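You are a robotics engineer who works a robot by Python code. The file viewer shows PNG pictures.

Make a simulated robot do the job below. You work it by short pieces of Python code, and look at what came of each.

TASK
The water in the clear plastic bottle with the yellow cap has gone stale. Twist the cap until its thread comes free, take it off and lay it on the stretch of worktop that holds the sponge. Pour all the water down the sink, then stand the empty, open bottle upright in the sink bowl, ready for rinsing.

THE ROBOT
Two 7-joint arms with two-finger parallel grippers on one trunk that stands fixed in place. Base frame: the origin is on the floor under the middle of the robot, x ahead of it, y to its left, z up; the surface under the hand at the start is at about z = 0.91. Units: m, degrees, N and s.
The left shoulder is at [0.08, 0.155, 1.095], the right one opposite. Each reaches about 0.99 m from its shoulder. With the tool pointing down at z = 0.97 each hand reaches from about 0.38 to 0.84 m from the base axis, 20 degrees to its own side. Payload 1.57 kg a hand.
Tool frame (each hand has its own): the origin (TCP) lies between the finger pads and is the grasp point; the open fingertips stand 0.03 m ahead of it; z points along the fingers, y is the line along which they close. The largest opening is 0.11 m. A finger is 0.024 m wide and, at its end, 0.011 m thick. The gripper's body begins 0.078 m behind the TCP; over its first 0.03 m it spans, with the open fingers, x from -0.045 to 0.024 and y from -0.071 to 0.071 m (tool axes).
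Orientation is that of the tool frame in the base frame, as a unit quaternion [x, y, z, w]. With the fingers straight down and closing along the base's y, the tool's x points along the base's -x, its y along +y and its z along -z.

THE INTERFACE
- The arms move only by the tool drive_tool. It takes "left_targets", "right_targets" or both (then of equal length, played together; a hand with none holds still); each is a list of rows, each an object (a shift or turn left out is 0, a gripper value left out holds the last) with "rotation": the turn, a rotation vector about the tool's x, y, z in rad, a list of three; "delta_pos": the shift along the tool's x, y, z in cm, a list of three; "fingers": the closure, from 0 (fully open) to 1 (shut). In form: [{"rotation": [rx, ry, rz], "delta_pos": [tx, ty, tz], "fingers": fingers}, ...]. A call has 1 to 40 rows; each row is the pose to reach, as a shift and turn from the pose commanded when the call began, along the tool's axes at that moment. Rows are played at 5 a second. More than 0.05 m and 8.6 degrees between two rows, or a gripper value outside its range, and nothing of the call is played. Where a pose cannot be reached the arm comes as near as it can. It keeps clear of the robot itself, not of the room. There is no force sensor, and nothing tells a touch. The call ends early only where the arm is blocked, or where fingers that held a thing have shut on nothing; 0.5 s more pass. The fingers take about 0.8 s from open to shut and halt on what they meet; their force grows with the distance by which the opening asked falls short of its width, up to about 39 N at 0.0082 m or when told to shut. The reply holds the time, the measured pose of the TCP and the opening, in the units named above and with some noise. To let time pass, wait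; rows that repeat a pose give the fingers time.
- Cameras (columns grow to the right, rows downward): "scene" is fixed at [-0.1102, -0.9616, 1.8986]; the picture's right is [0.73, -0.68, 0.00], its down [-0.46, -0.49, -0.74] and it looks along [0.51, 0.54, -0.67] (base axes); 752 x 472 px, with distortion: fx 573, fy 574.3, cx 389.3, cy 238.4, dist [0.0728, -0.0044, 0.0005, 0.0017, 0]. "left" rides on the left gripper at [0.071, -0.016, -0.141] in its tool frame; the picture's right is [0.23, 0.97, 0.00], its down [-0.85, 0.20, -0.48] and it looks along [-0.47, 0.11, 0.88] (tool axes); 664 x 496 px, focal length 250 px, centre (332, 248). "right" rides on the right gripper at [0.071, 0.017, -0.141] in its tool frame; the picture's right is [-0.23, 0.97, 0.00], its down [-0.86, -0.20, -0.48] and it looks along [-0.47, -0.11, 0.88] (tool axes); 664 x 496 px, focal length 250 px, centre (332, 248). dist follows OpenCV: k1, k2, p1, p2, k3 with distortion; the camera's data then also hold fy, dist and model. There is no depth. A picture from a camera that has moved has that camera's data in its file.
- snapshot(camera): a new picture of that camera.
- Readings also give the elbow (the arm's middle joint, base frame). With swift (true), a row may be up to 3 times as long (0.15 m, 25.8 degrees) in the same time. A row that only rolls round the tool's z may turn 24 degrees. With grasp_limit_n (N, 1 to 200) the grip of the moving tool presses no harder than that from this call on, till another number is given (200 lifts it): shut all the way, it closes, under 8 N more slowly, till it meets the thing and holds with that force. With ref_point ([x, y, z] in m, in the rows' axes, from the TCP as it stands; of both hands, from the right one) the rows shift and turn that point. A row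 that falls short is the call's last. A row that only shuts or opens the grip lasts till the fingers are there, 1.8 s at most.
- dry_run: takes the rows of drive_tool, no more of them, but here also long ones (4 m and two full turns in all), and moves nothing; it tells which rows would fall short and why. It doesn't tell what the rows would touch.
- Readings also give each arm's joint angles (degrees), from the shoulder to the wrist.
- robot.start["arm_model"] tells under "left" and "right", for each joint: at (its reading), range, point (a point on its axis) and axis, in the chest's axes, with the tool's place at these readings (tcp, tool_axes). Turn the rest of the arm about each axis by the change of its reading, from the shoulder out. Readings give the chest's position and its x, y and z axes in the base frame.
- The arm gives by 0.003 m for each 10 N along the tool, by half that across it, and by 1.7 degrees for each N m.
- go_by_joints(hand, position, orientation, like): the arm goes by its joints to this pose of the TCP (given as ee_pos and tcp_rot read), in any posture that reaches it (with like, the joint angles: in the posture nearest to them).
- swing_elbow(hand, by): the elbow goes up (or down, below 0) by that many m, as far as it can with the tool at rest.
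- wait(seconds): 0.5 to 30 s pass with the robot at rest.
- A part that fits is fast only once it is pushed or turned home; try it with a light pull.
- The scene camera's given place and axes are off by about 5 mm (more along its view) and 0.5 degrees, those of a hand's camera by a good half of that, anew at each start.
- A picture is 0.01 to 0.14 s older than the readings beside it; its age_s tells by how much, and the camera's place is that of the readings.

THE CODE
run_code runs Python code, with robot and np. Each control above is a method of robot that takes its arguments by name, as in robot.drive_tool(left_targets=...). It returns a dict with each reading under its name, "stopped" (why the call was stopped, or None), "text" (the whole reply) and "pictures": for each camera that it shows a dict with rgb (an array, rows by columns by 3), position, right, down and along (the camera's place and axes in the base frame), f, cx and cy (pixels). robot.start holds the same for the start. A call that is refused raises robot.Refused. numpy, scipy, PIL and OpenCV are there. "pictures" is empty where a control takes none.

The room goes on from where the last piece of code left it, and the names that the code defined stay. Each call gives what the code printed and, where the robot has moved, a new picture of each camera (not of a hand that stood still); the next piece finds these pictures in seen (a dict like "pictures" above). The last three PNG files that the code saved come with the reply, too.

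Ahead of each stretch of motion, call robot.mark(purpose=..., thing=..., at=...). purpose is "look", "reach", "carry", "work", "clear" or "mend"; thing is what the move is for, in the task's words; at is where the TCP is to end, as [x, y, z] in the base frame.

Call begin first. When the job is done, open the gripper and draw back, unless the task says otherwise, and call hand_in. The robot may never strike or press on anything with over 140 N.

Request:
begin()

```text
The code runs in /workdir/runs/start0.
t: 0.0
left_ee_pos: [0.4648, 0.2163, 1.2917]
left_tcp_rot: [0.0, 1.0, 0.0, -0.001]
left_gripper_width: 0.1099
left_joint angles: [-0.9, -0.6, 0.4, 88.1, -9.2, 92.5, 0.9]
left_elbow: [0.1127, 0.2164, 1.4835]
right_ee_pos: [0.5842, -0.2377, 1.2605]
right_tcp_rot: [0.0, 1.0, 0.0, -0.001]
right_gripper_width: 0.1099
right_joint angles: [-0.9, 17.7, -3.8, 69.6, -8.0, 92.2, -3.1]
right_elbow: [0.2376, -0.2125, 1.4515]
chest position: [0.0833, 0.0001, 1.0943]
chest axes: [[1.0, -0.0004, -0.0027], [0.0004, 1.0, 0.0], [0.0027, 0.0, 1.0]]
at 0 s; pictures: scene, right, left
```

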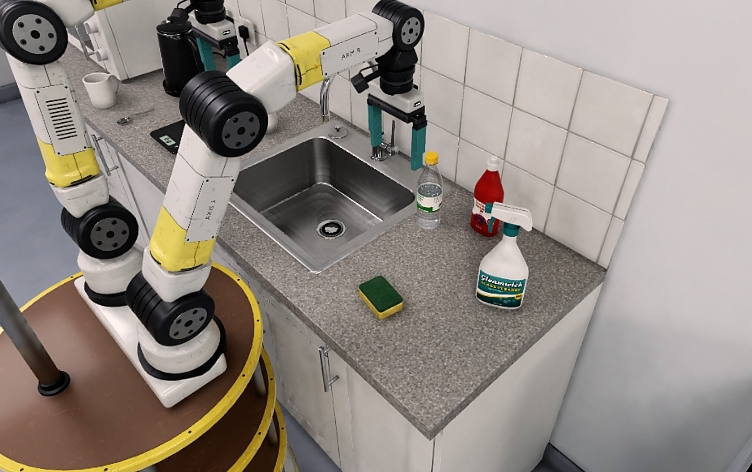

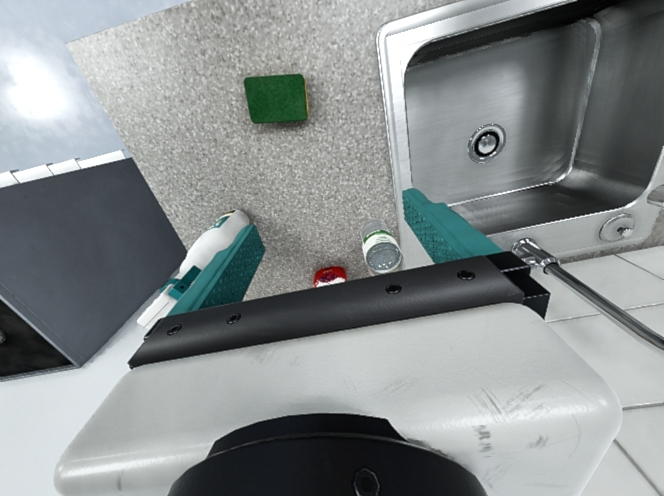

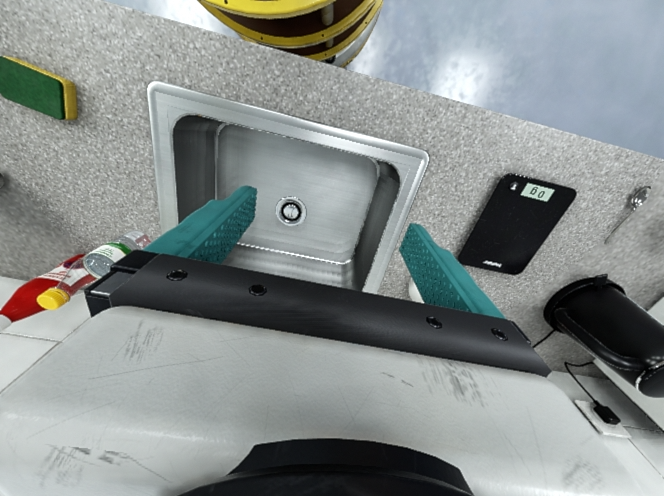

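```python
import cv2, json
from PIL import Image
S=robot.start
print(S.keys())
print(S['arm_model'])
for k,p in S['pictures'].items():
    print(k,{a:b for a,b in p.items() if a!='rgb'})
def crop(p,box,s,name):
    im=Image.fromarray(p['rgb']).crop(box); im=im.resize((im.width*s,im.height*s),Image.LANCZOS); im.save(name)
P=S['pictures']
crop(P['scene'],(340,110,540,260),6,'a.png')
crop(P['left'],(0,190,200,340),6,'b.png')
crop(P['right'],(280,180,480,330),6,'c.png')
```

```text
dict_keys(['stopped', 'text', 't', 'left_ee_pos', 'left_tcp_rot', 'left_gripper_width', 'left_joint angles', 'left_elbow', 'right_ee_pos', 'right_tcp_rot', 'right_gripper_width', 'right_joint angles', 'right_elbow', 'chest position', 'chest axes', 'pictures', 'arm_model'])
{'left': {'at': [-0.88, -0.55, 0.41, 88.13, -9.17, 92.5, 0.87], 'range': [[-129.0, 129.0], [-84.0, 118.0], [-147.0, 147.0], [2.0, 147.0], [-164.0, 164.0], [-115.0, 115.0], [-172.0, 172.0]], 'point': [[-0.0026, 0.1311, -0.1477], [-0.003, 0.155, 0.0003], [-0.0045, 0.1738, 0.1165], [0.0307, 0.2168, 0.3881], [0.1401, 0.2212, 0.4314], [0.3763, 0.2176, 0.4428], [0.3766, 0.2176, 0.3728]], 'axis': [[-0.0027, 0.1593, 0.9872], [0.0158, 0.9871, -0.1593], [0.0123, -0.1595, -0.9871], [0.0229, 0.987, -0.1592], [-0.9987, 0.0155, -0.048], [0.0155, 0.9999, 0.0001], [-0.0044, 0.0, 1.0]], 'slides': [False, False, False, False, False, False, False], 'tcp': [0.3774, 0.2176, 0.1998], 'tool_axes': [[-1.0, 0.0004, -0.0044], [0.0004, 1.0, 0.0], [0.0044, 0.0, -1.0]]}, 'right': {'at': [-0.86, 17.72, -3.78, 69.56, -8.03, 92.18, -3.08], 'range': [[-129.0, 129.0], [-84.0, 118.0], [-147.0, 147.0], [2.0, 147.0], [-164.0, 164.0], [-115.0, 115.0], [-172.0, 172.0]], 'point': [[-0.0026, -0.1311, -0.1477], [-0.003, -0.155, 0.0003], [0.0325, -0.1723, 0.1112], [0.152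, -0.2128, 0.358], [0.2611, -0.2241, 0.4009], [0.4971, -0.2369, 0.411], [0.4974, -0.2369, 0.341]], 'axis': [[0.0027, 0.1593, -0.9872], [-0.0154, 0.9871, 0.1592], [0.3017, -0.1472, 0.942], [0.0475, 0.9891, 0.1394], [0.9976, -0.0539, 0.0428], [0.054, 0.9985, -0.0001], [0.0047, -0.0004, -1.0]], 'slides': [False, False, False, False, False, False, False], 'tcp': [0.4982, -0.2369, 0.168], 'tool_axes': [[-1.0, 0.0003, -0.0047], [0.0003, 1.0, -0.0004], [0.0047, -0.0004, -1.0]]}}
scene {'position': array([-0.1102, -0.9616,  1.8986]), 'right': array([ 0.7305, -0.6829,  0.    ]), 'down': array([-0.4575, -0.4894, -0.7424]), 'along': array([ 0.507 ,  0.5423, -0.6699]), 'f': 573.0, 'cx': 389.3, 'cy': 238.4, 'fy': 574.3, 'dist': array([ 0.0728, -0.0044,  0.0005,  0.0017,  0.    ]), 'model': 'radial', 'age_s': 0.033}
right {'position': array([ 0.5142, -0.2222,  1.4013]), 'right': array([ 2.282e-01,  9.736e-01, -4.000e-04]), 'down': array([ 0.8549, -0.2002,  0.4785]), 'along': array([ 0.4658, -0.1095, -0.8781]), 'f': 250.3, 'cx': 332.0, 'cy': 248.0, 'age_s': 0.024}
left {'position': array([0.3943, 0.2005, 1.4311]), 'right': array([-0.2251,  0.9743,  0.    ]), 'down': array([0.8561, 0.1978, 0.4775]), 'along': array([ 0.4652,  0.1075, -0.8786]), 'f': 250.3, 'cx': 332.0, 'cy': 248.0, 'age_s': 0.02}
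at 0 s; pictures: a.png, b.png, c.png
```

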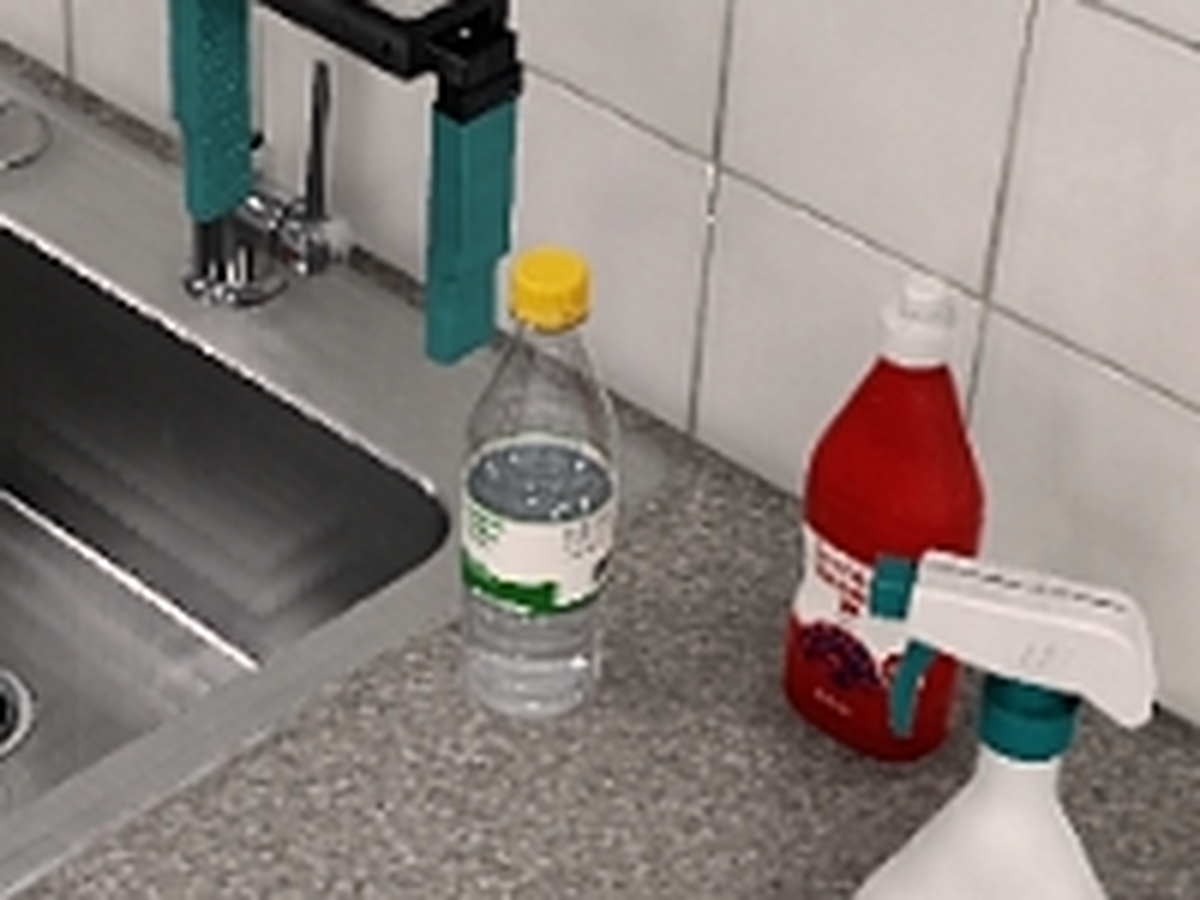

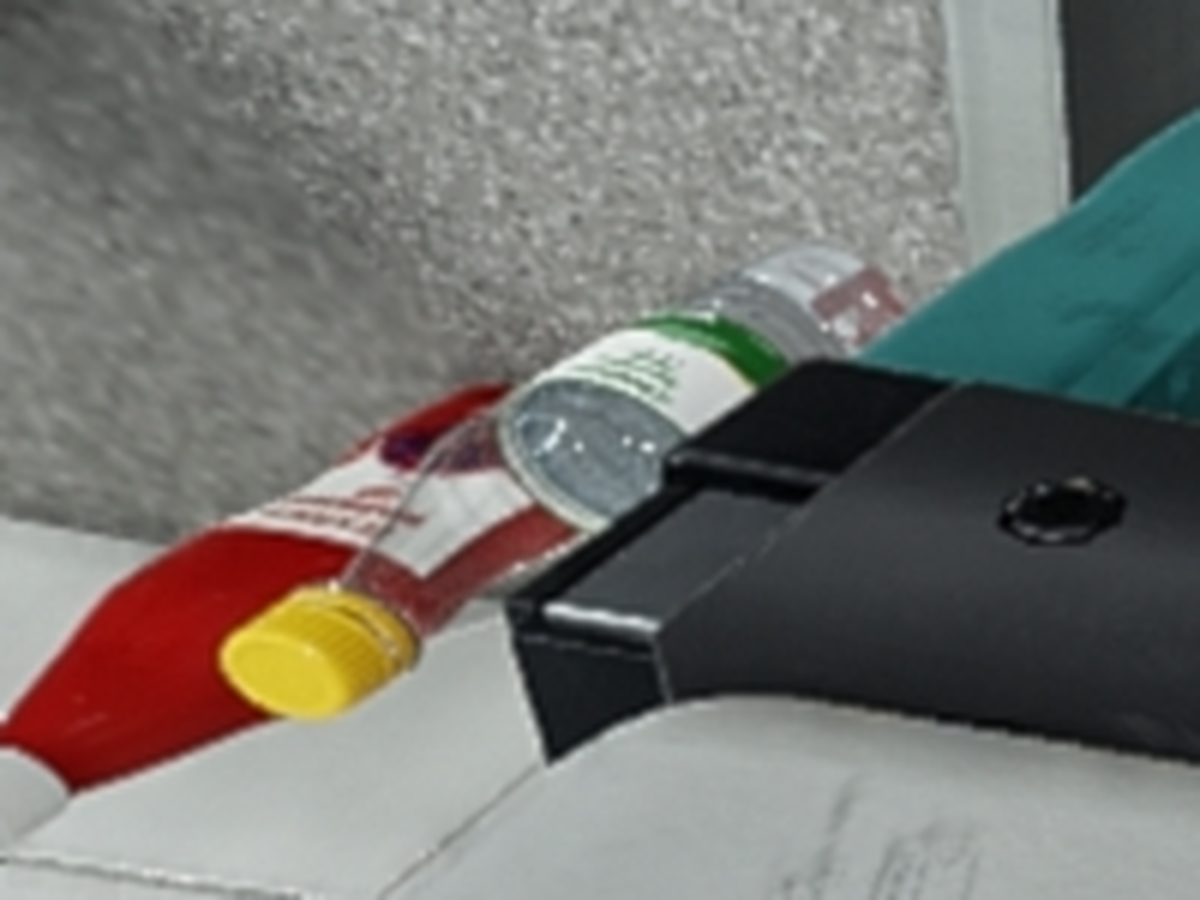

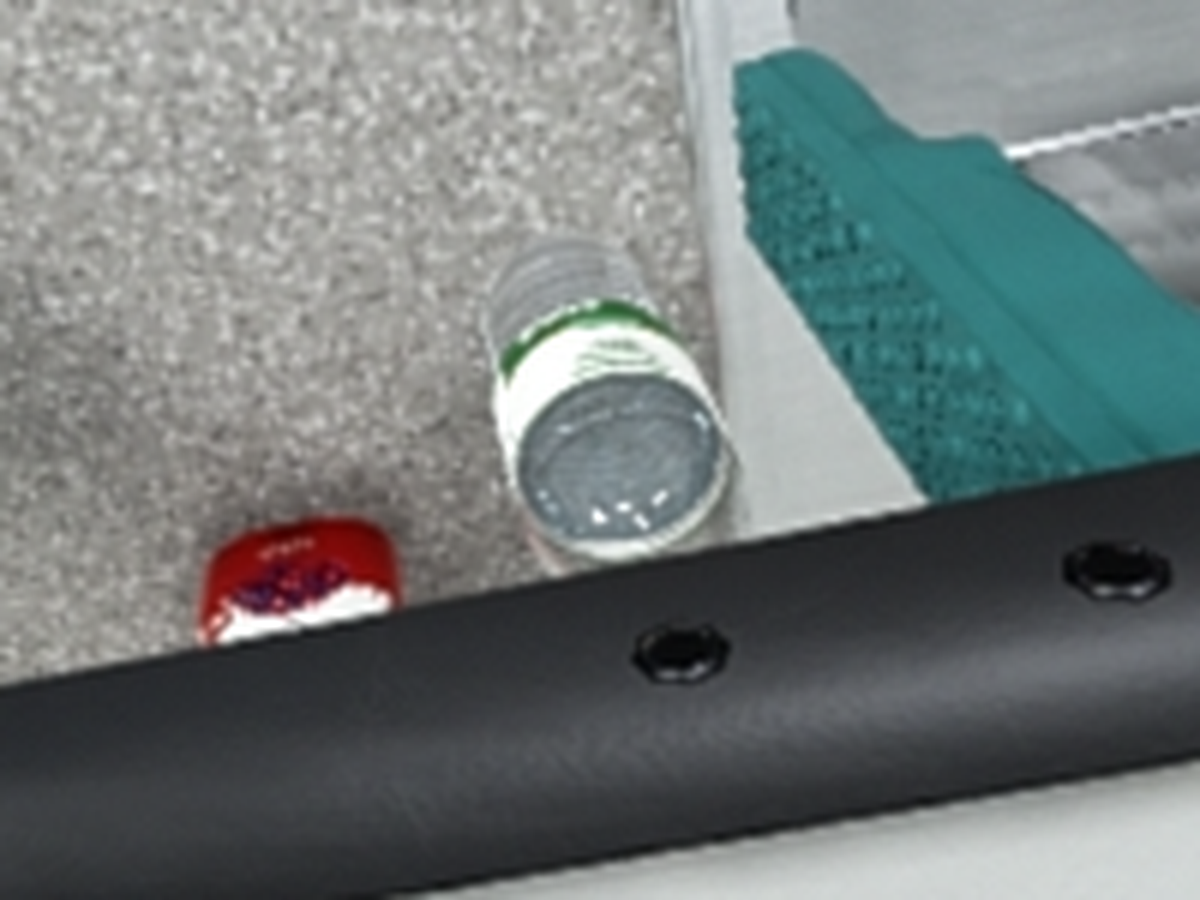

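```python
from scipy.spatial.transform import Rotation as Rot
np.set_printoptions(precision=4,suppress=True)
def Kof(p): return np.array([[p['f'],0,p['cx']],[0,p.get('fy',p['f']),p['cy']],[0,0,1.]])
def ray(p,u,v):
    if 'dist' in p:
        x,y=cv2.undistortPoints(np.array([[[u,v]]],float),Kof(p),np.array(p['dist']))[0,0]
    else: x=(u-p['cx'])/p['f']; y=(v-p['cy'])/p['f']
    d=x*np.array(p['right'])+y*np.array(p['down'])+np.array(p['along'])
    return np.array(p['position']),d/np.linalg.norm(d)
def onz(p,u,v,z):
    o,d=ray(p,u,v); return o+d*(z-o[2])/d[2]
def tri(*obs):
    A=np.zeros((3,3));b=np.zeros(3);rs=[]
    for p,u,v in obs:
        o,d=ray(p,u,v);M=np.eye(3)-np.outer(d,d);A+=M;b+=M@o;rs.append((o,M))
    X=np.linalg.solve(A,b)
    return X,[round(float(np.linalg.norm(M@(X-o))),4) for o,M in rs]
def proj(p,X):
    X=np.atleast_2d(X)-np.array(p['position'])
    c=np.stack([X@np.array(p['right']),X@np.array(p['down']),X@np.array(p['along'])],1)
    uv,_=cv2.projectPoints(c,np.zeros(3),np.zeros(3),Kof(p),np.array(p.get('dist',np.zeros(5)),float))
    return uv[:,0]
sc,L,R=P['scene'],P['left'],P['right']
print('cap top',tri((sc,340+550/6-.5,110+269/6-.5),(L,280/6-.5,190+678/6-.5)))
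print('water',tri((sc,340+541/6-.5,110+483/6-.5),(L,595/6-.5,190+450/6-.5),(R,280+620/6-.5,180+458/6-.5)))
print('drain',tri((sc,331,229),(L,291,211),(R,487,143)))
print('sink near right corner',tri((sc,314,272),(L,150,83),(R,380,27)))
print('sponge',tri((sc,380,293),(L,30,86),(R,275,98)))
print('counter corner',tri((sc,431,436),(R,67,42)))
for n,uv in dict(corner=(431,436),back=(606,271),bottle=(429,222),red=(484,230),spray=(499,300),sinkc=(314,272),wall=(455,183),fr=(252,271),tap=(379,156)).items(): print(n,onz(sc,*uv,0.91))
crop(sc,(200,60,460,290),5,'a.png')
crop(L,(120,60,460,320),4,'b.png')
crop(R,(364,0,664,360),3,'c.png')
```

```text
cap top (array([ 0.756 , -0.1824,  1.1229]), [0.0001, 0.0001])
water (array([ 0.7539, -0.1856,  1.0172]), [0.0015, 0.0016, 0.0002])
drain (array([0.671 , 0.1393, 0.7291]), [0.0012, 0.0014, 0.0024])
sink near right corner (array([ 0.4225, -0.1235,  0.9062]), [0.0019, 0.002, 0.0027])
sponge (array([ 0.4741, -0.3039,  0.9347]), [0.0033, 0.0044, 0.0029])
counter corner (array([ 0.3258, -0.6078,  0.8996]), [0.001, 0.001])
corner [ 0.3221 -0.612   0.91  ]
back [ 0.9378 -0.6007  0.91  ]
bottle [ 0.7594 -0.1859  0.91  ]
red [ 0.8409 -0.3062  0.91  ]
spray [ 0.6781 -0.4867  0.91  ]
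sinkc [ 0.4225 -0.1253  0.91  ]
wall [ 0.9382 -0.1169  0.91  ]
fr [ 0.3157 -0.0204  0.91  ]
tap [0.8712 0.1344 0.91  ]
at 0 s; pictures: a.png, b.png, c.png
```

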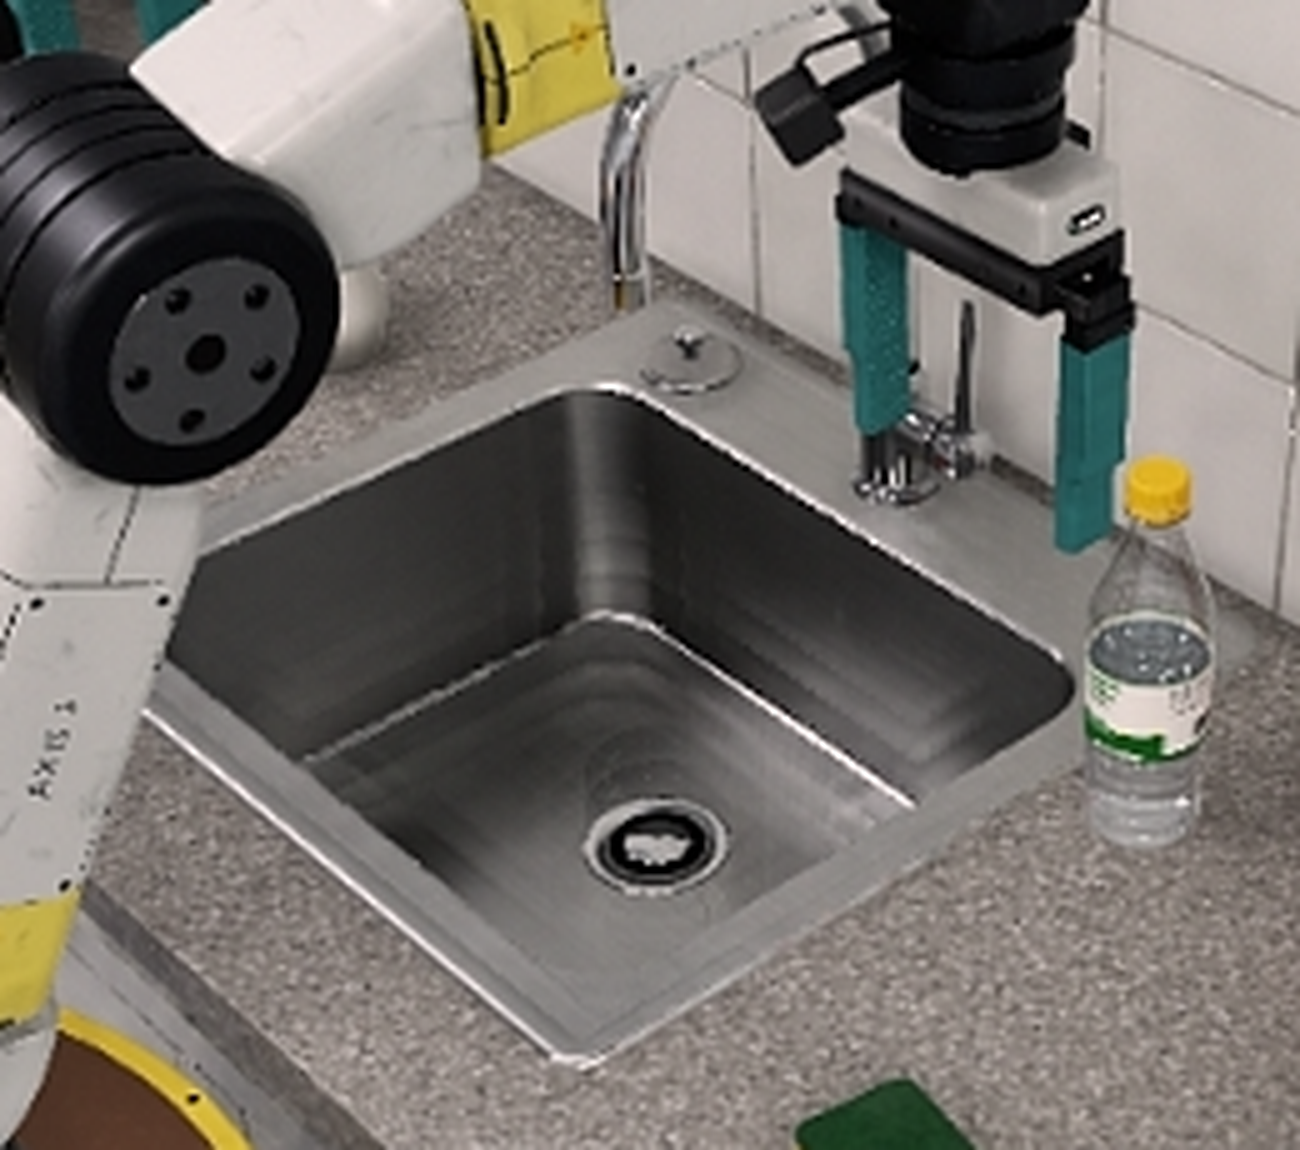

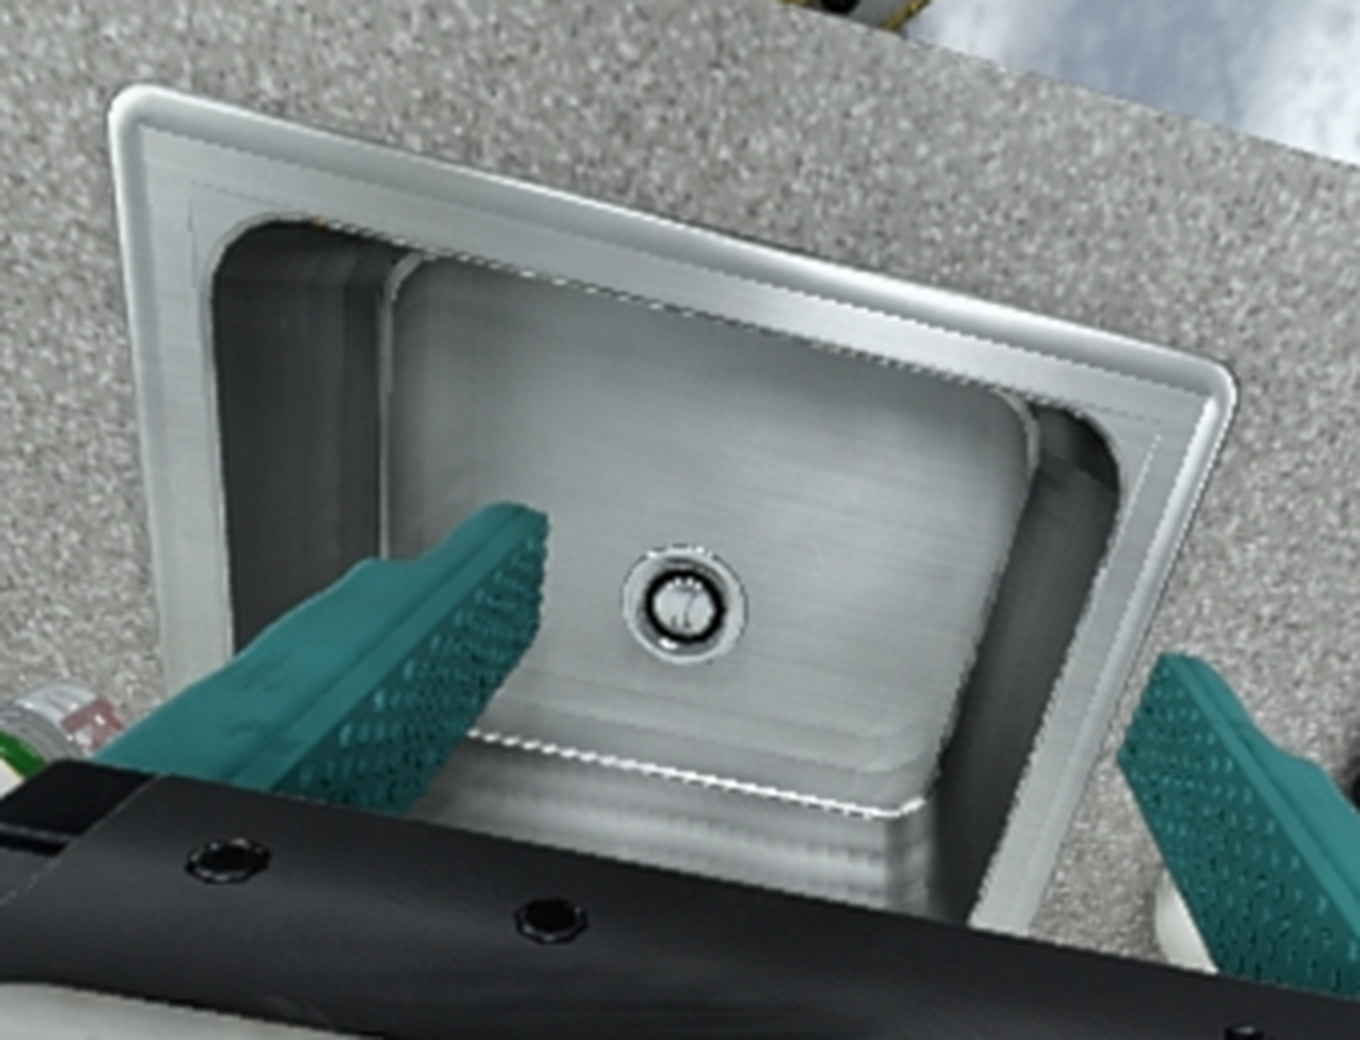

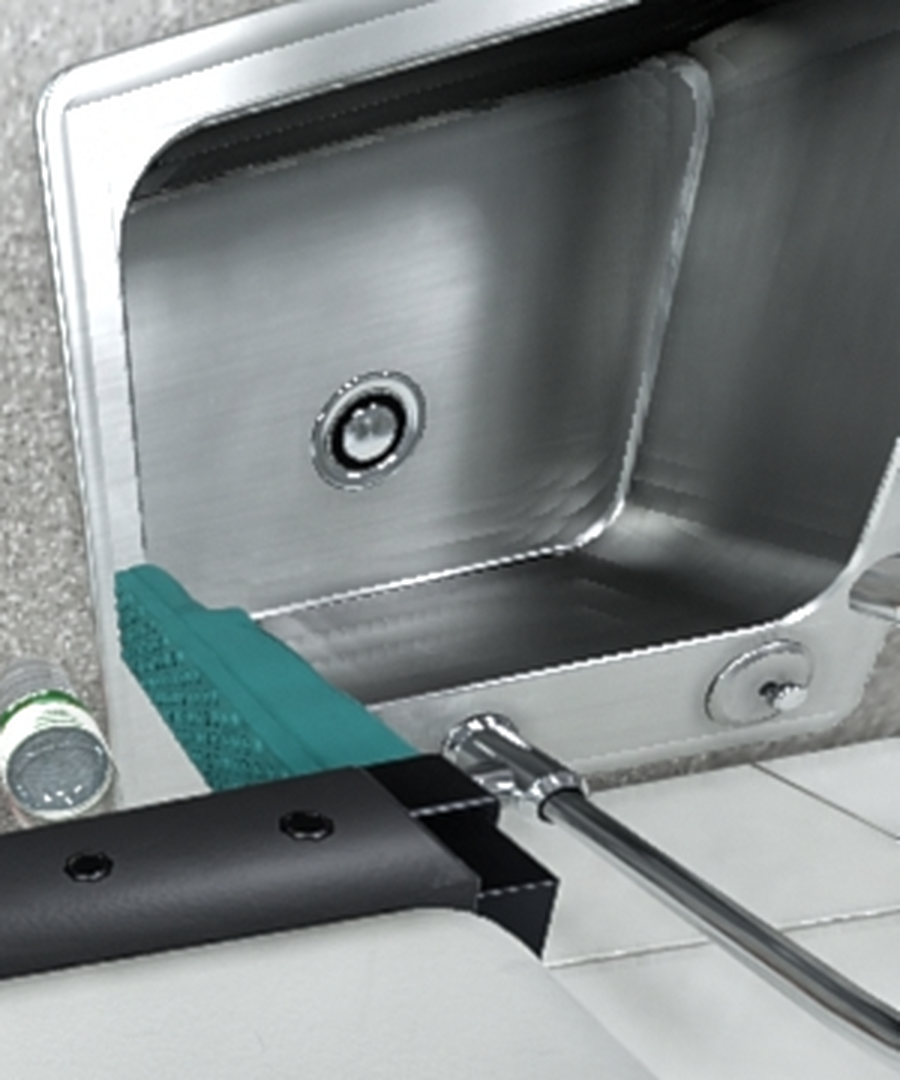

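```python
print('spout',tri((sc,325.6,121),(R,651,197)))
def Lc(u,v): return (120+u/4-.5,60+v/4-.5)
def Sc(u,v): return (200+u/5-.5,60+v/5-.5)
def Rc(u,v): return (364+u/3-.5,v/3-.5)
for n,uv in dict(a=(212,300),b=(232,640),c=(330,220),d=(1040,400),e=(1118,500),f=(972,920)).items(): print('rim',n,onz(L,*Lc(*uv),0.91))
for n,uv in dict(a=(650,395),b=(1050,650),c=(200,555),d=(540,390)).items(): print('rimS',n,onz(sc,*Sc(*uv),0.91))
print('floor corner',tri((sc,*Sc(610,613)),(L,*Lc(920,803)),(R,*Rc(610,525))))
for n,uv in dict(a=(385,320),b=(385,550),c=(480,738),d=(880,815),e=(1030,470),f=(945,740)).items(): print('floor',n,onz(L,*Lc(*uv),0.735))
for n,uv in dict(a=(140,205),b=(650,65),c=(260,615),d=(570,548)).items(): print('floorR',n,onz(R,*Rc(*uv),0.735))
# tap pipe points in the plane y=0.137
def ony(p,u,v,y):
    o,d=ray(p,u,v); return o+d*(y-o[1])/d[1]
for uv in [(480,745),(560,800),(750,940),(895,1025)]: print('tap',ony(R,*Rc(*uv),0.137))
for uv in [(628,305),(620,180),(640,100),(860,20)]: print('tapS',ony(sc,*Sc(*uv),0.137))
B=np.array([0.756,-0.184])
def prof(p,u,v):
    o,d=ray(p,u,v); t=((B-o[:2])@d[:2])/(d[:2]@d[:2]); X=o+t*d; 
    return round(float(X[2]),4), round(float(np.cross(np.append(d[:2]/np.linalg.norm(d[:2]),0),np.append(X[:2]-B,0))[2]),4)
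for uv in [(512,272),(589,272),(511,310),(588,310),(516,335),(580,335),(490,380),(603,385),(467,440),(619,440),(461,490),(617,490),(461,570),(611,575),(465,620),(603,620),(466,680),(601,680)]:
    print(uv,prof(sc,340+uv[0]/6-.5,110+uv[1]/6-.5))
print('red top',prof(sc,494,158))
crop(sc,(405,140,455,240),12,'a.png')
crop(sc,(0,0,376,236),3,'b.png')
```

```text
spout (array([0.7023, 0.1591, 1.0863]), [0.0021, 0.0021])
rim a [ 0.4992 -0.0865  0.91  ]
rim b [ 0.6773 -0.0879  0.91  ]
rim c [ 0.452  -0.0313  0.91  ]
rim d [0.4539 0.3112 0.91  ]
rim e [0.4922 0.3663 0.91  ]
rim f [0.7722 0.3693 0.91  ]
rimS a [0.8222 0.3144 0.91  ]
rimS b [ 0.8213 -0.0493  0.91  ]
rimS c [0.5189 0.3582 0.91  ]
rimS d [0.7745 0.3666 0.91  ]
floor corner (array([0.7998, 0.3521, 0.7268]), [0.0027, 0.0013, 0.0026])
floor a [ 0.5217 -0.0757  0.735 ]
floor b [ 0.6763 -0.0743  0.735 ]
floor c [ 0.8143 -0.0004  0.735 ]
floor d [0.8127 0.3224 0.735 ]
floor e [0.5192 0.356  0.735 ]
floor f [0.7339 0.3555 0.735 ]
floorR a [ 0.4715 -0.0376  0.735 ]
floorR b [0.4722 0.3045 0.735 ]
floorR c [0.8087 0.0446 0.735 ]
floorR d [0.808  0.3117 0.735 ]
tap [0.8758 0.137  0.9046]
tap [0.8745 0.137  0.983 ]
tap [0.8774 0.137  1.111 ]
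tap [0.8688 0.137  1.1723]
tapS [0.683  0.137  1.1069]
tapS [0.6849 0.137  1.1787]
tapS [0.7016 0.137  1.2168]
tapS [0.8513 0.137  1.2113]
(512, 272) (1.1216, 0.0162)
(589, 272) (1.1233, -0.0145)
(511, 310) (1.1034, 0.0159)
(588, 310) (1.1052, -0.0151)
(516, 335) (1.0913, 0.0133)
(580, 335) (1.0928, -0.0126)
(490, 380) (1.0687, 0.023)
(603, 385) (1.069, -0.0234)
(467, 440) (1.0379, 0.0315)
(619, 440) (1.0419, -0.0316)
(461, 490) (1.0117, 0.0331)
(617, 490) (1.016, -0.0325)
(461, 570) (0.9686, 0.0317)
(611, 575) (0.9703, -0.0327)
(465, 620) (0.9408, 0.0291)
(603, 620) (0.9451, -0.0308)
(466, 680) (0.9064, 0.0275)
(601, 680) (0.911, -0.032)
red top (1.134, -0.1472)
at 0 s; pictures: a.png, b.png
```

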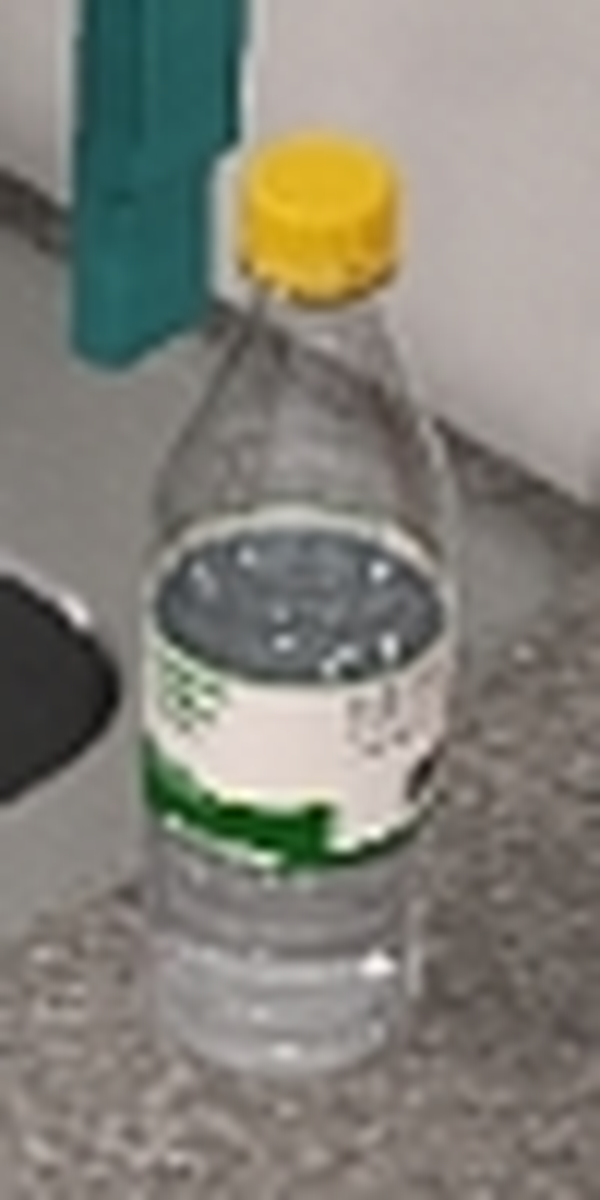

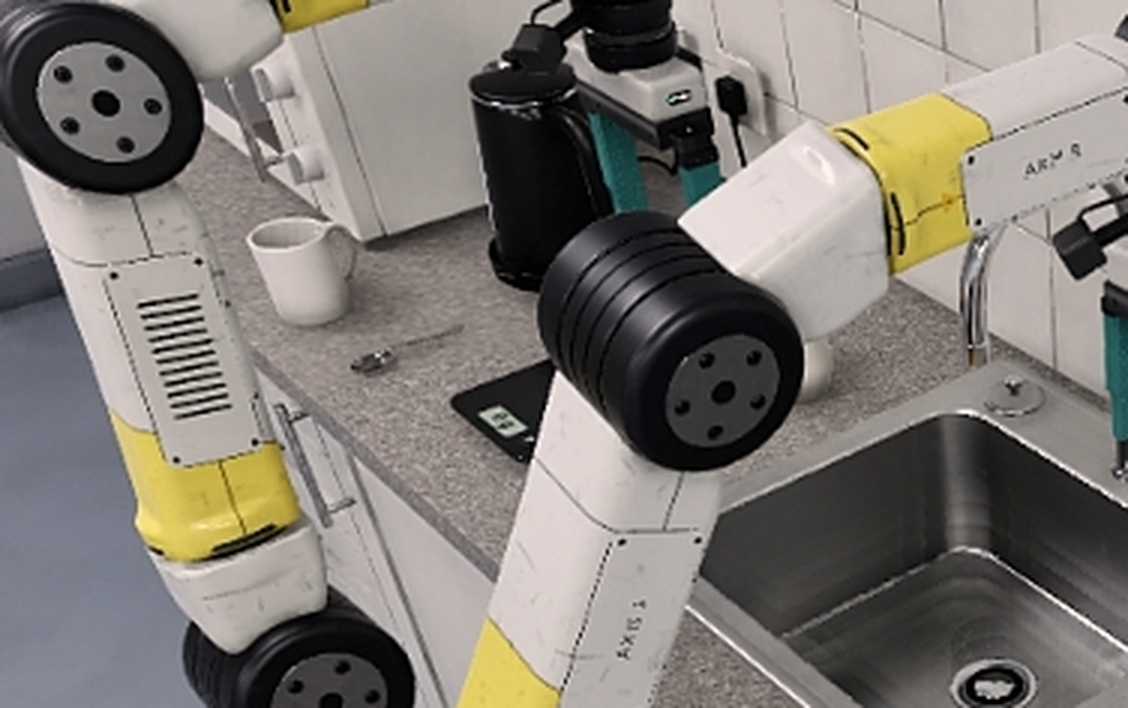

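```python
from scipy.spatial.transform import Slerp
def Rside(az,p,roll=0):
    a,p=np.radians([az,p]); z=np.array([np.cos(a)*np.cos(p),np.sin(a)*np.cos(p),-np.sin(p)]); y=np.array([-np.sin(a),np.cos(a),0]); x=np.cross(y,z)
    return Rot.from_matrix(np.stack([x,y,z],1))*Rot.from_rotvec([0,0,np.radians(roll)])
def Rdown(yaw): return Rside(yaw,90)
cmd={h:(np.array(S[h+'_ee_pos']),Rot.from_quat(S[h+'_tcp_rot'])) for h in('left','right')}
def rows(h,poses):
    p0,r0=cmd[h]; out=[]
    for q in poses:
        d={'delta_pos':(r0.inv().apply(np.array(q[0])-p0)*100).tolist(),'rotation':(r0.inv()*q[1]).as_rotvec().tolist()}
        if len(q)>2 and q[2] is not None: d['fingers']=float(q[2])
        out.append(d)
    return out
G=np.array([0.755,-0.1845,1.005]); Rg=Rside(-42,30)
print(Rside(-42,30,-90).apply(Rg.inv().apply([0,0,1])))
way=[(G-Rg.apply([0,0,0.10]),Rg),(G,Rg),([0.62,-0.12,1.035],Rg),([0.61,0.0,0.96],Rside(-42,30,-60)),([0.61,0.0,0.97],Rside(-42,20,-110)),([0.63,0.02,1.0],Rside(-42,5,-160)),([0.62,0.02,0.97],Rside(-42,20,-90)),([0.68,0.025,0.9],Rg),([0.70,0.025,0.828],Rg)]
r=robot.dry_run(left_targets=rows('left',way)); print(r)
```

```text
[0.2577 0.9333 0.25  ]
{'stopped': None, 'text': 'every row is in reach', 'every row is in reach': '', 'pictures': {}}
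at 0 s; pictures: scene
```

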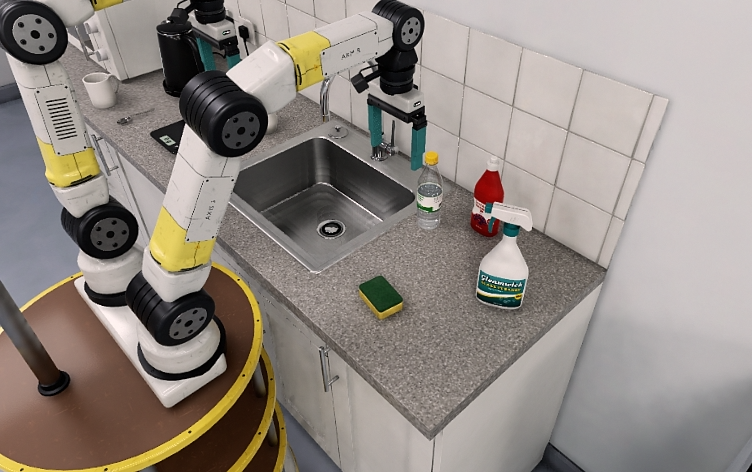

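```python
AM=S['arm_model']; CP=np.array(S['chest position']); CA=np.array(S['chest axes']).T
def fk(h,q):
    m=AM[h]; Rr=Rot.identity(); t=np.zeros(3); pts=[]; axs=[]
    for i in range(7):
        a=np.array(m['axis'][i]); a/=np.linalg.norm(a); p=np.array(m['point'][i])
        pts.append(Rr.apply(p)+t); axs.append(Rr.apply(a))
        Ri=Rot.from_rotvec(a*np.radians(q[i]-m['at'][i]))
        t=Rr.apply(p-Ri.apply(p))+t; Rr=Rr*Ri
    tcp=Rr.apply(m['tcp'])+t; Rt=Rr*Rot.from_matrix(np.array(m['tool_axes']).T)
    return CA@tcp+CP,Rot.from_matrix(CA)*Rt,np.array(pts)@CA.T+CP,np.array(axs)@CA.T
def ik(h,q,p,r):
    q=np.array(q,float)
    for it in range(30):
        t,Rt,pts,axs=fk(h,q); e=np.r_[np.array(p)-t,(r*Rt.inv()).as_rotvec()]
        if np.linalg.norm(e)<1e-4: break
        J=np.vstack([np.cross(axs,t-pts).T,axs.T]); q+=np.degrees(J.T@np.linalg.solve(J@J.T+1e-5*np.eye(6),e))
    return q
def seg(a,b,n):
    sl=Slerp([0,1],Rot.concatenate([a[1],b[1]]))
    return [(np.array(a[0])*(1-s)+np.array(b[0])*s,sl(s)) for s in np.linspace(0,1,n+1)[1:]]
def sim(h,q,start,way):
    a=start
    for w in way:
        for p,r in seg(a,w,20): q=ik(h,q,p,r)
        _,_,pts,_=fk(h,q); print(np.round(q),'elbow',pts[3].round(2),'wrist',pts[5].round(3)); a=w
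print(fk('left',S['left_joint angles'])[0],fk('right',S['right_joint angles'])[0])
sim('left',S['left_joint angles'],cmd['left'],way)
```

```text
[0.4613 0.2177 1.2936] [ 0.5816 -0.2367  1.2609]
[ 11.  38.  39. 111.   6. -14. -41.] elbow [0.34 0.23 1.38] wrist [0.534 0.014 1.176]
[  0.  50.  31.  95.   8. -12. -44.] elbow [0.4  0.17 1.32] wrist [ 0.599 -0.044  1.126]
[ 14.  34.  42. 125.   4. -24. -39.] elbow [0.32 0.24 1.39] wrist [0.464 0.021 1.156]
[ 47.  53.  60. 132.   6. -25. -10.] elbow [0.33 0.4  1.28] wrist [0.454 0.141 1.081]
[ 58.  76.  74. 134.  14. -32.  12.] elbow [0.31 0.47 1.13] wrist [0.44  0.153 1.053]
[ 67. 102.  85. 131.  20. -28.  32.] elbow [0.27 0.47 0.96] wrist [0.45  0.182 1.021]
[ 59.  70.  70. 132.   6. -27.   3.] elbow [0.31 0.47 1.17] wrist [0.45  0.173 1.053]
[ 37.  56.  43. 118. -26. -21. -39.] elbow [0.37 0.37 1.26] wrist [0.524 0.166 1.021]
[ 36.  66.  40. 111. -30. -22. -41.] elbow [0.4  0.37 1.19] wrist [0.544 0.166 0.949]
at 0 s; pictures: none, as the robot has not moved
```

```python
from scipy.interpolate import PchipInterpolator
from scipy.ndimage import gaussian_filter1d
def path(start,way,v=0.04,w=7.5,n=None,sm=0.05,ramp=2.0):
    # dense polyline through the waypoints, corners rounded, eased at both ends
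    pts=[start]+list(way); cost=[0]
    for a,b in zip(pts,pts[1:]):
        cost.append(cost[-1]+max(np.linalg.norm(np.array(b[0])-np.array(a[0]))/v,np.degrees((a[1].inv()*b[1]).magnitude())/w,1e-3))
    cost=np.array(cost); T=cost[-1]; s=np.linspace(0,T,401)
    X=np.stack([np.interp(s,cost,[p[0][i] for p in pts]) for i in range(3)],1)
    Q=Slerp(cost,Rot.concatenate([p[1] for p in pts]))(s).as_quat()
    for i in range(1,len(Q)):
        if Q[i]@Q[i-1]<0: Q[i]*=-1
    D=np.hstack([X,Q])
    if sm>0 and len(way)>1:
        E=np.vstack([2*D[0]-D[:0:-1],D,2*D[-1]-D[-2::-1]]); D=gaussian_filter1d(E,sm*400,axis=0)[400:801]
    if n is None: n=int(np.ceil(T+ramp))
    k=np.arange(n)+.5; sp=np.minimum(1,np.minimum(k,n-k)/max(ramp,1e-6)); u=np.cumsum(sp)/sp.sum()*T
    O=np.stack([np.interp(u,s,D[:,i]) for i in range(7)],1)
    return [(o[:3],Rot.from_quat(o[3:])) for o in O]
def withf(ps,f): 
    f=np.broadcast_to(f,len(ps)); return [(p[0],p[1],x) for p,x in zip(ps,f)]
def report(r):
    print('t',r['t'],'stopped',r['stopped'])
    for h in('left','right'):
        if h+'_ee_pos' in r:
            print(h,r[h+'_ee_pos'],'err mm',((np.array(r[h+'_ee_pos'])-cmd[h][0])*1000).round(1),'rot',np.degrees((Rot.from_quat(r[h+'_tcp_rot'])*cmd[h][1].inv()).as_rotvec()).round(2),'w',r[h+'_gripper_width'],r[h+'_joint angles'],'elbow',r[h+'_elbow'])
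def drive(left=None,right=None,**kw):
    global last
    a={}
    if left: a['left_targets']=rows('left',left)
    if right: a['right_targets']=rows('right',right)
    r=robot.drive_tool(**a,**kw); last=r
    if left: cmd['left']=(np.array(left[-1][0],float),left[-1][1])
    if right: cmd['right']=(np.array(right[-1][0],float),right[-1][1])
    report(r)
    if r['stopped']: print(r['text'])
    return r
pre=(G-Rg.apply([0,0,0.10]),Rg)
ps=path(cmd['left'],[(G-Rg.apply([0,0,0.17]),Rside(-38,36)),pre]); print(len(ps))
robot.mark(purpose='reach',thing='clear plastic bottle',at=G.tolist())
r=drive(left=ps); print(r['text'])
```

```text
14
t 4.0 stopped None
left [0.6895, -0.1265, 1.057] err mm [-1.1  0.1  2. ] rot [ 0.   -0.1   0.23] w 0.1099 [10.4, 36.6, 38.0, 112.4, 2.5, -14.3, -37.2] elbow [0.336, 0.2259, 1.3848]
right [0.5842, -0.2382, 1.2608] err mm [ 0.  -0.5  0.3] rot [0.   0.11 0.  ] w 0.1099 [-0.8, 17.6, -3.8, 69.6, -8.0, 92.3, -3.1] elbow [0.2336, -0.2158, 1.453]
t: 4.0
left_ee_pos: [0.6895, -0.1265, 1.057]
left_tcp_rot: [0.309, 0.809, -0.178, 0.468]
left_gripper_width: 0.1099
left_joint angles: [10.4, 36.6, 38.0, 112.4, 2.5, -14.3, -37.2]
left_elbow: [0.336, 0.2259, 1.3848]
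right_ee_pos: [0.5842, -0.2382, 1.2608]
right_tcp_rot: [0.0, 1.0, 0.0, -0.002]
right_gripper_width: 0.1099
right_joint angles: [-0.8, 17.6, -3.8, 69.6, -8.0, 92.3, -3.1]
right_elbow: [0.2336, -0.2158, 1.453]
left joints allow a turn about the tool's z of: [230.0, -330.0]
chest position: [0.0836, -0.0007, 1.095]
chest axes: [[1.0, 0.0, -0.0034], [0.0, 1.0, 0.0004], [0.0034, -0.0004, 1.0]]
at 4 s; pictures: scene, left
```

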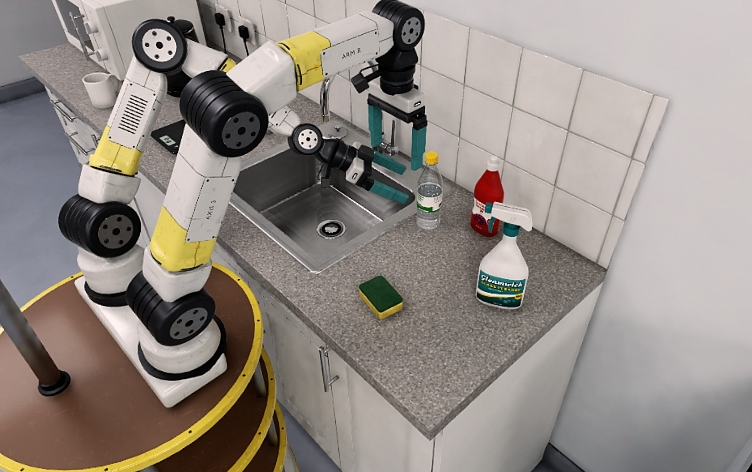

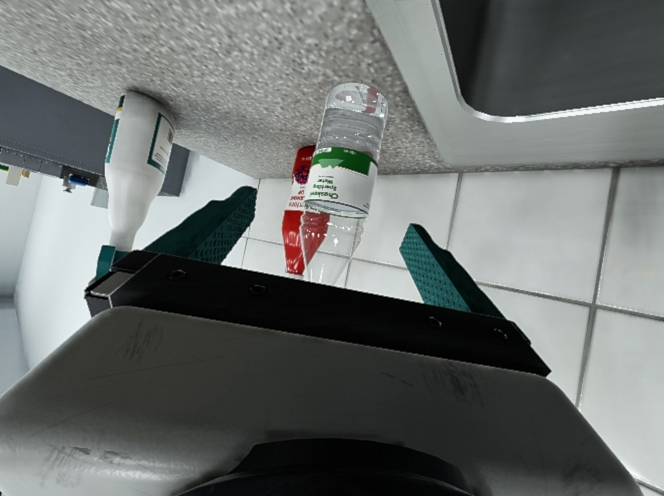

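```python
PROF=[(0.0,0.026),(0.012,0.0315),(0.058,0.0325),(0.113,0.0325),(0.133,0.031),(0.162,0.023),(0.185,0.013),(0.199,0.0155),(0.216,0.0155)]
def rings(base,ax=np.array([0,0,1.]),prof=PROF):
    ax=np.array(ax,float);e1=np.cross(ax,[1,0.1,0]);e1/=np.linalg.norm(e1);e2=np.cross(ax,e1);th=np.linspace(0,2*np.pi,60)
    return [np.array(base)+h*ax+r*(np.outer(np.cos(th),e1)+np.outer(np.sin(th),e2)) for h,r in prof]
def overlay(p,box,s,curves,name,col=(255,0,255)):
    im=Image.fromarray(p['rgb']).crop(box); im=np.array(im.resize((im.width*s,im.height*s),Image.BICUBIC))
    for c in curves:
        uv=(proj(p,c)+.5-np.array(box[:2]))*s
        cv2.polylines(im,[uv.round().astype(np.int32)],False,col,1,cv2.LINE_AA)
    Image.fromarray(im).save(name)
def meas(r,h): return np.array(r[h+'_ee_pos']),Rot.from_quat(r[h+'_tcp_rot'])
def fingers(r,h):
    p,q=meas(r,h); w=r[h+'_gripper_width']/2
    return [p+q.apply([[.012,s*w,-.03],[.012,s*w,.03],[-.012,s*w,.03],[-.012,s*w,-.03]]) for s in(1,-1)]
L1=seen['left']; r1=r
base=np.array([0.755,-0.1845,0.907])
overlay(L1,(220,70,460,300),5,rings(base)+fingers(r,'left'),'a.png')
overlay(seen['scene'],(290,110,460,240),7,rings(base)+fingers(r,'left')+fingers(r,'right'),'b.png')
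```

```text
at 4 s; pictures: a.png, b.png
```

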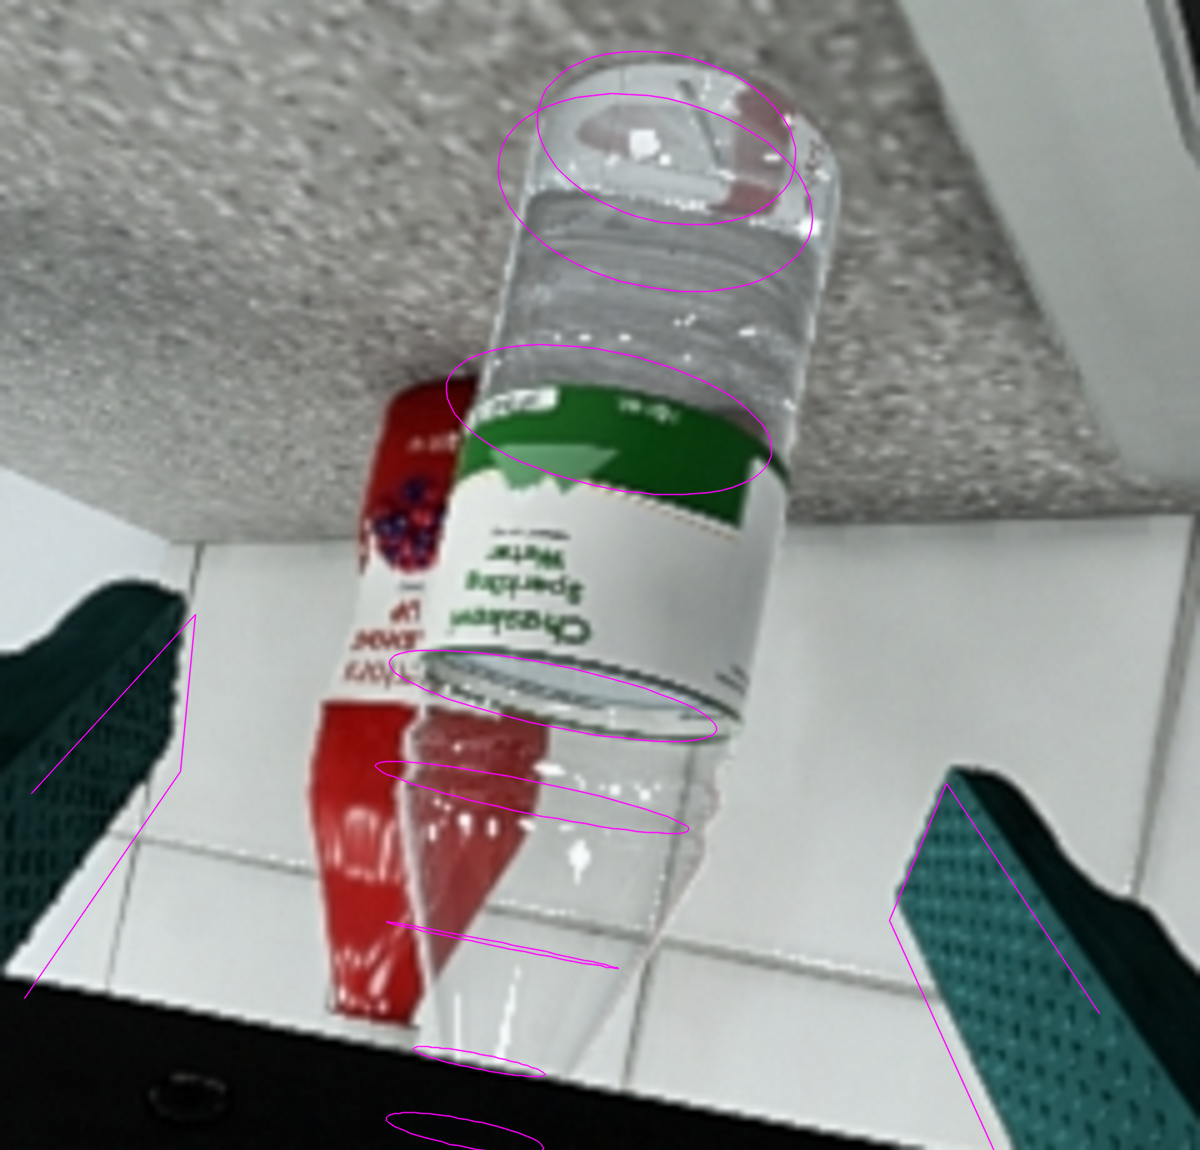

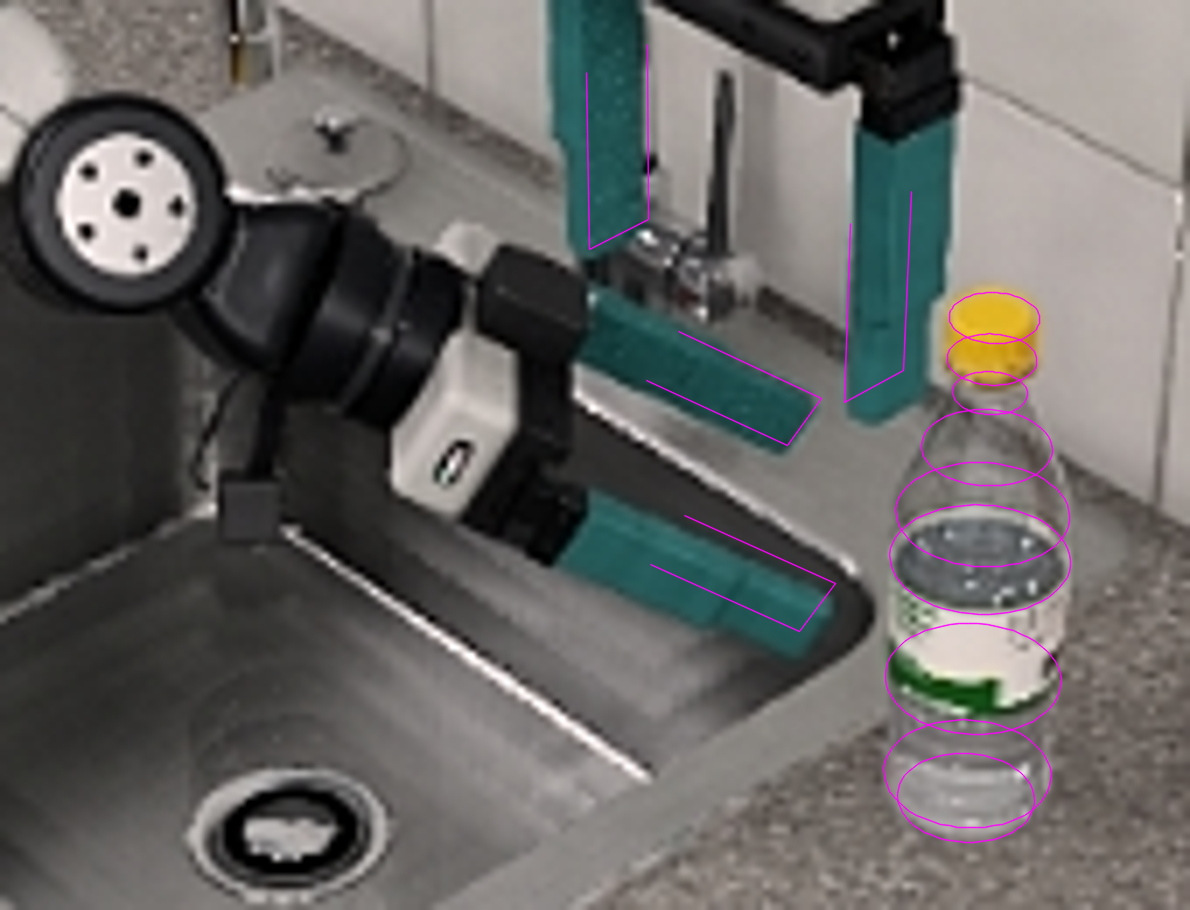

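```python
G=np.array([0.7595,-0.1805,1.001])
ps=withf(path(cmd['left'],[(G,Rg)],v=0.025),0.0)+[(G,Rg,1.0)]
robot.mark(purpose='reach',thing='clear plastic bottle',at=G.tolist())
r=drive(left=ps,grasp_limit_n=30)
```

```text
t 8.0 stopped None
left [0.7583, -0.1799, 1.0025] err mm [-1.2  0.6  1.5] rot [ 0.   -0.1   0.23] w 0.0609 [0.0, 49.5, 30.4, 96.2, 3.2, -12.8, -39.4] elbow [0.3997, 0.1703, 1.3259]
right [0.5857, -0.237, 1.2603] err mm [ 1.5  0.7 -0.2] rot [0.   0.11 0.  ] w 0.1099 [-0.8, 17.6, -3.8, 69.6, -8.0, 92.3, -3.1] elbow [0.2336, -0.2158, 1.453]
at 8 s; pictures: scene, left
```

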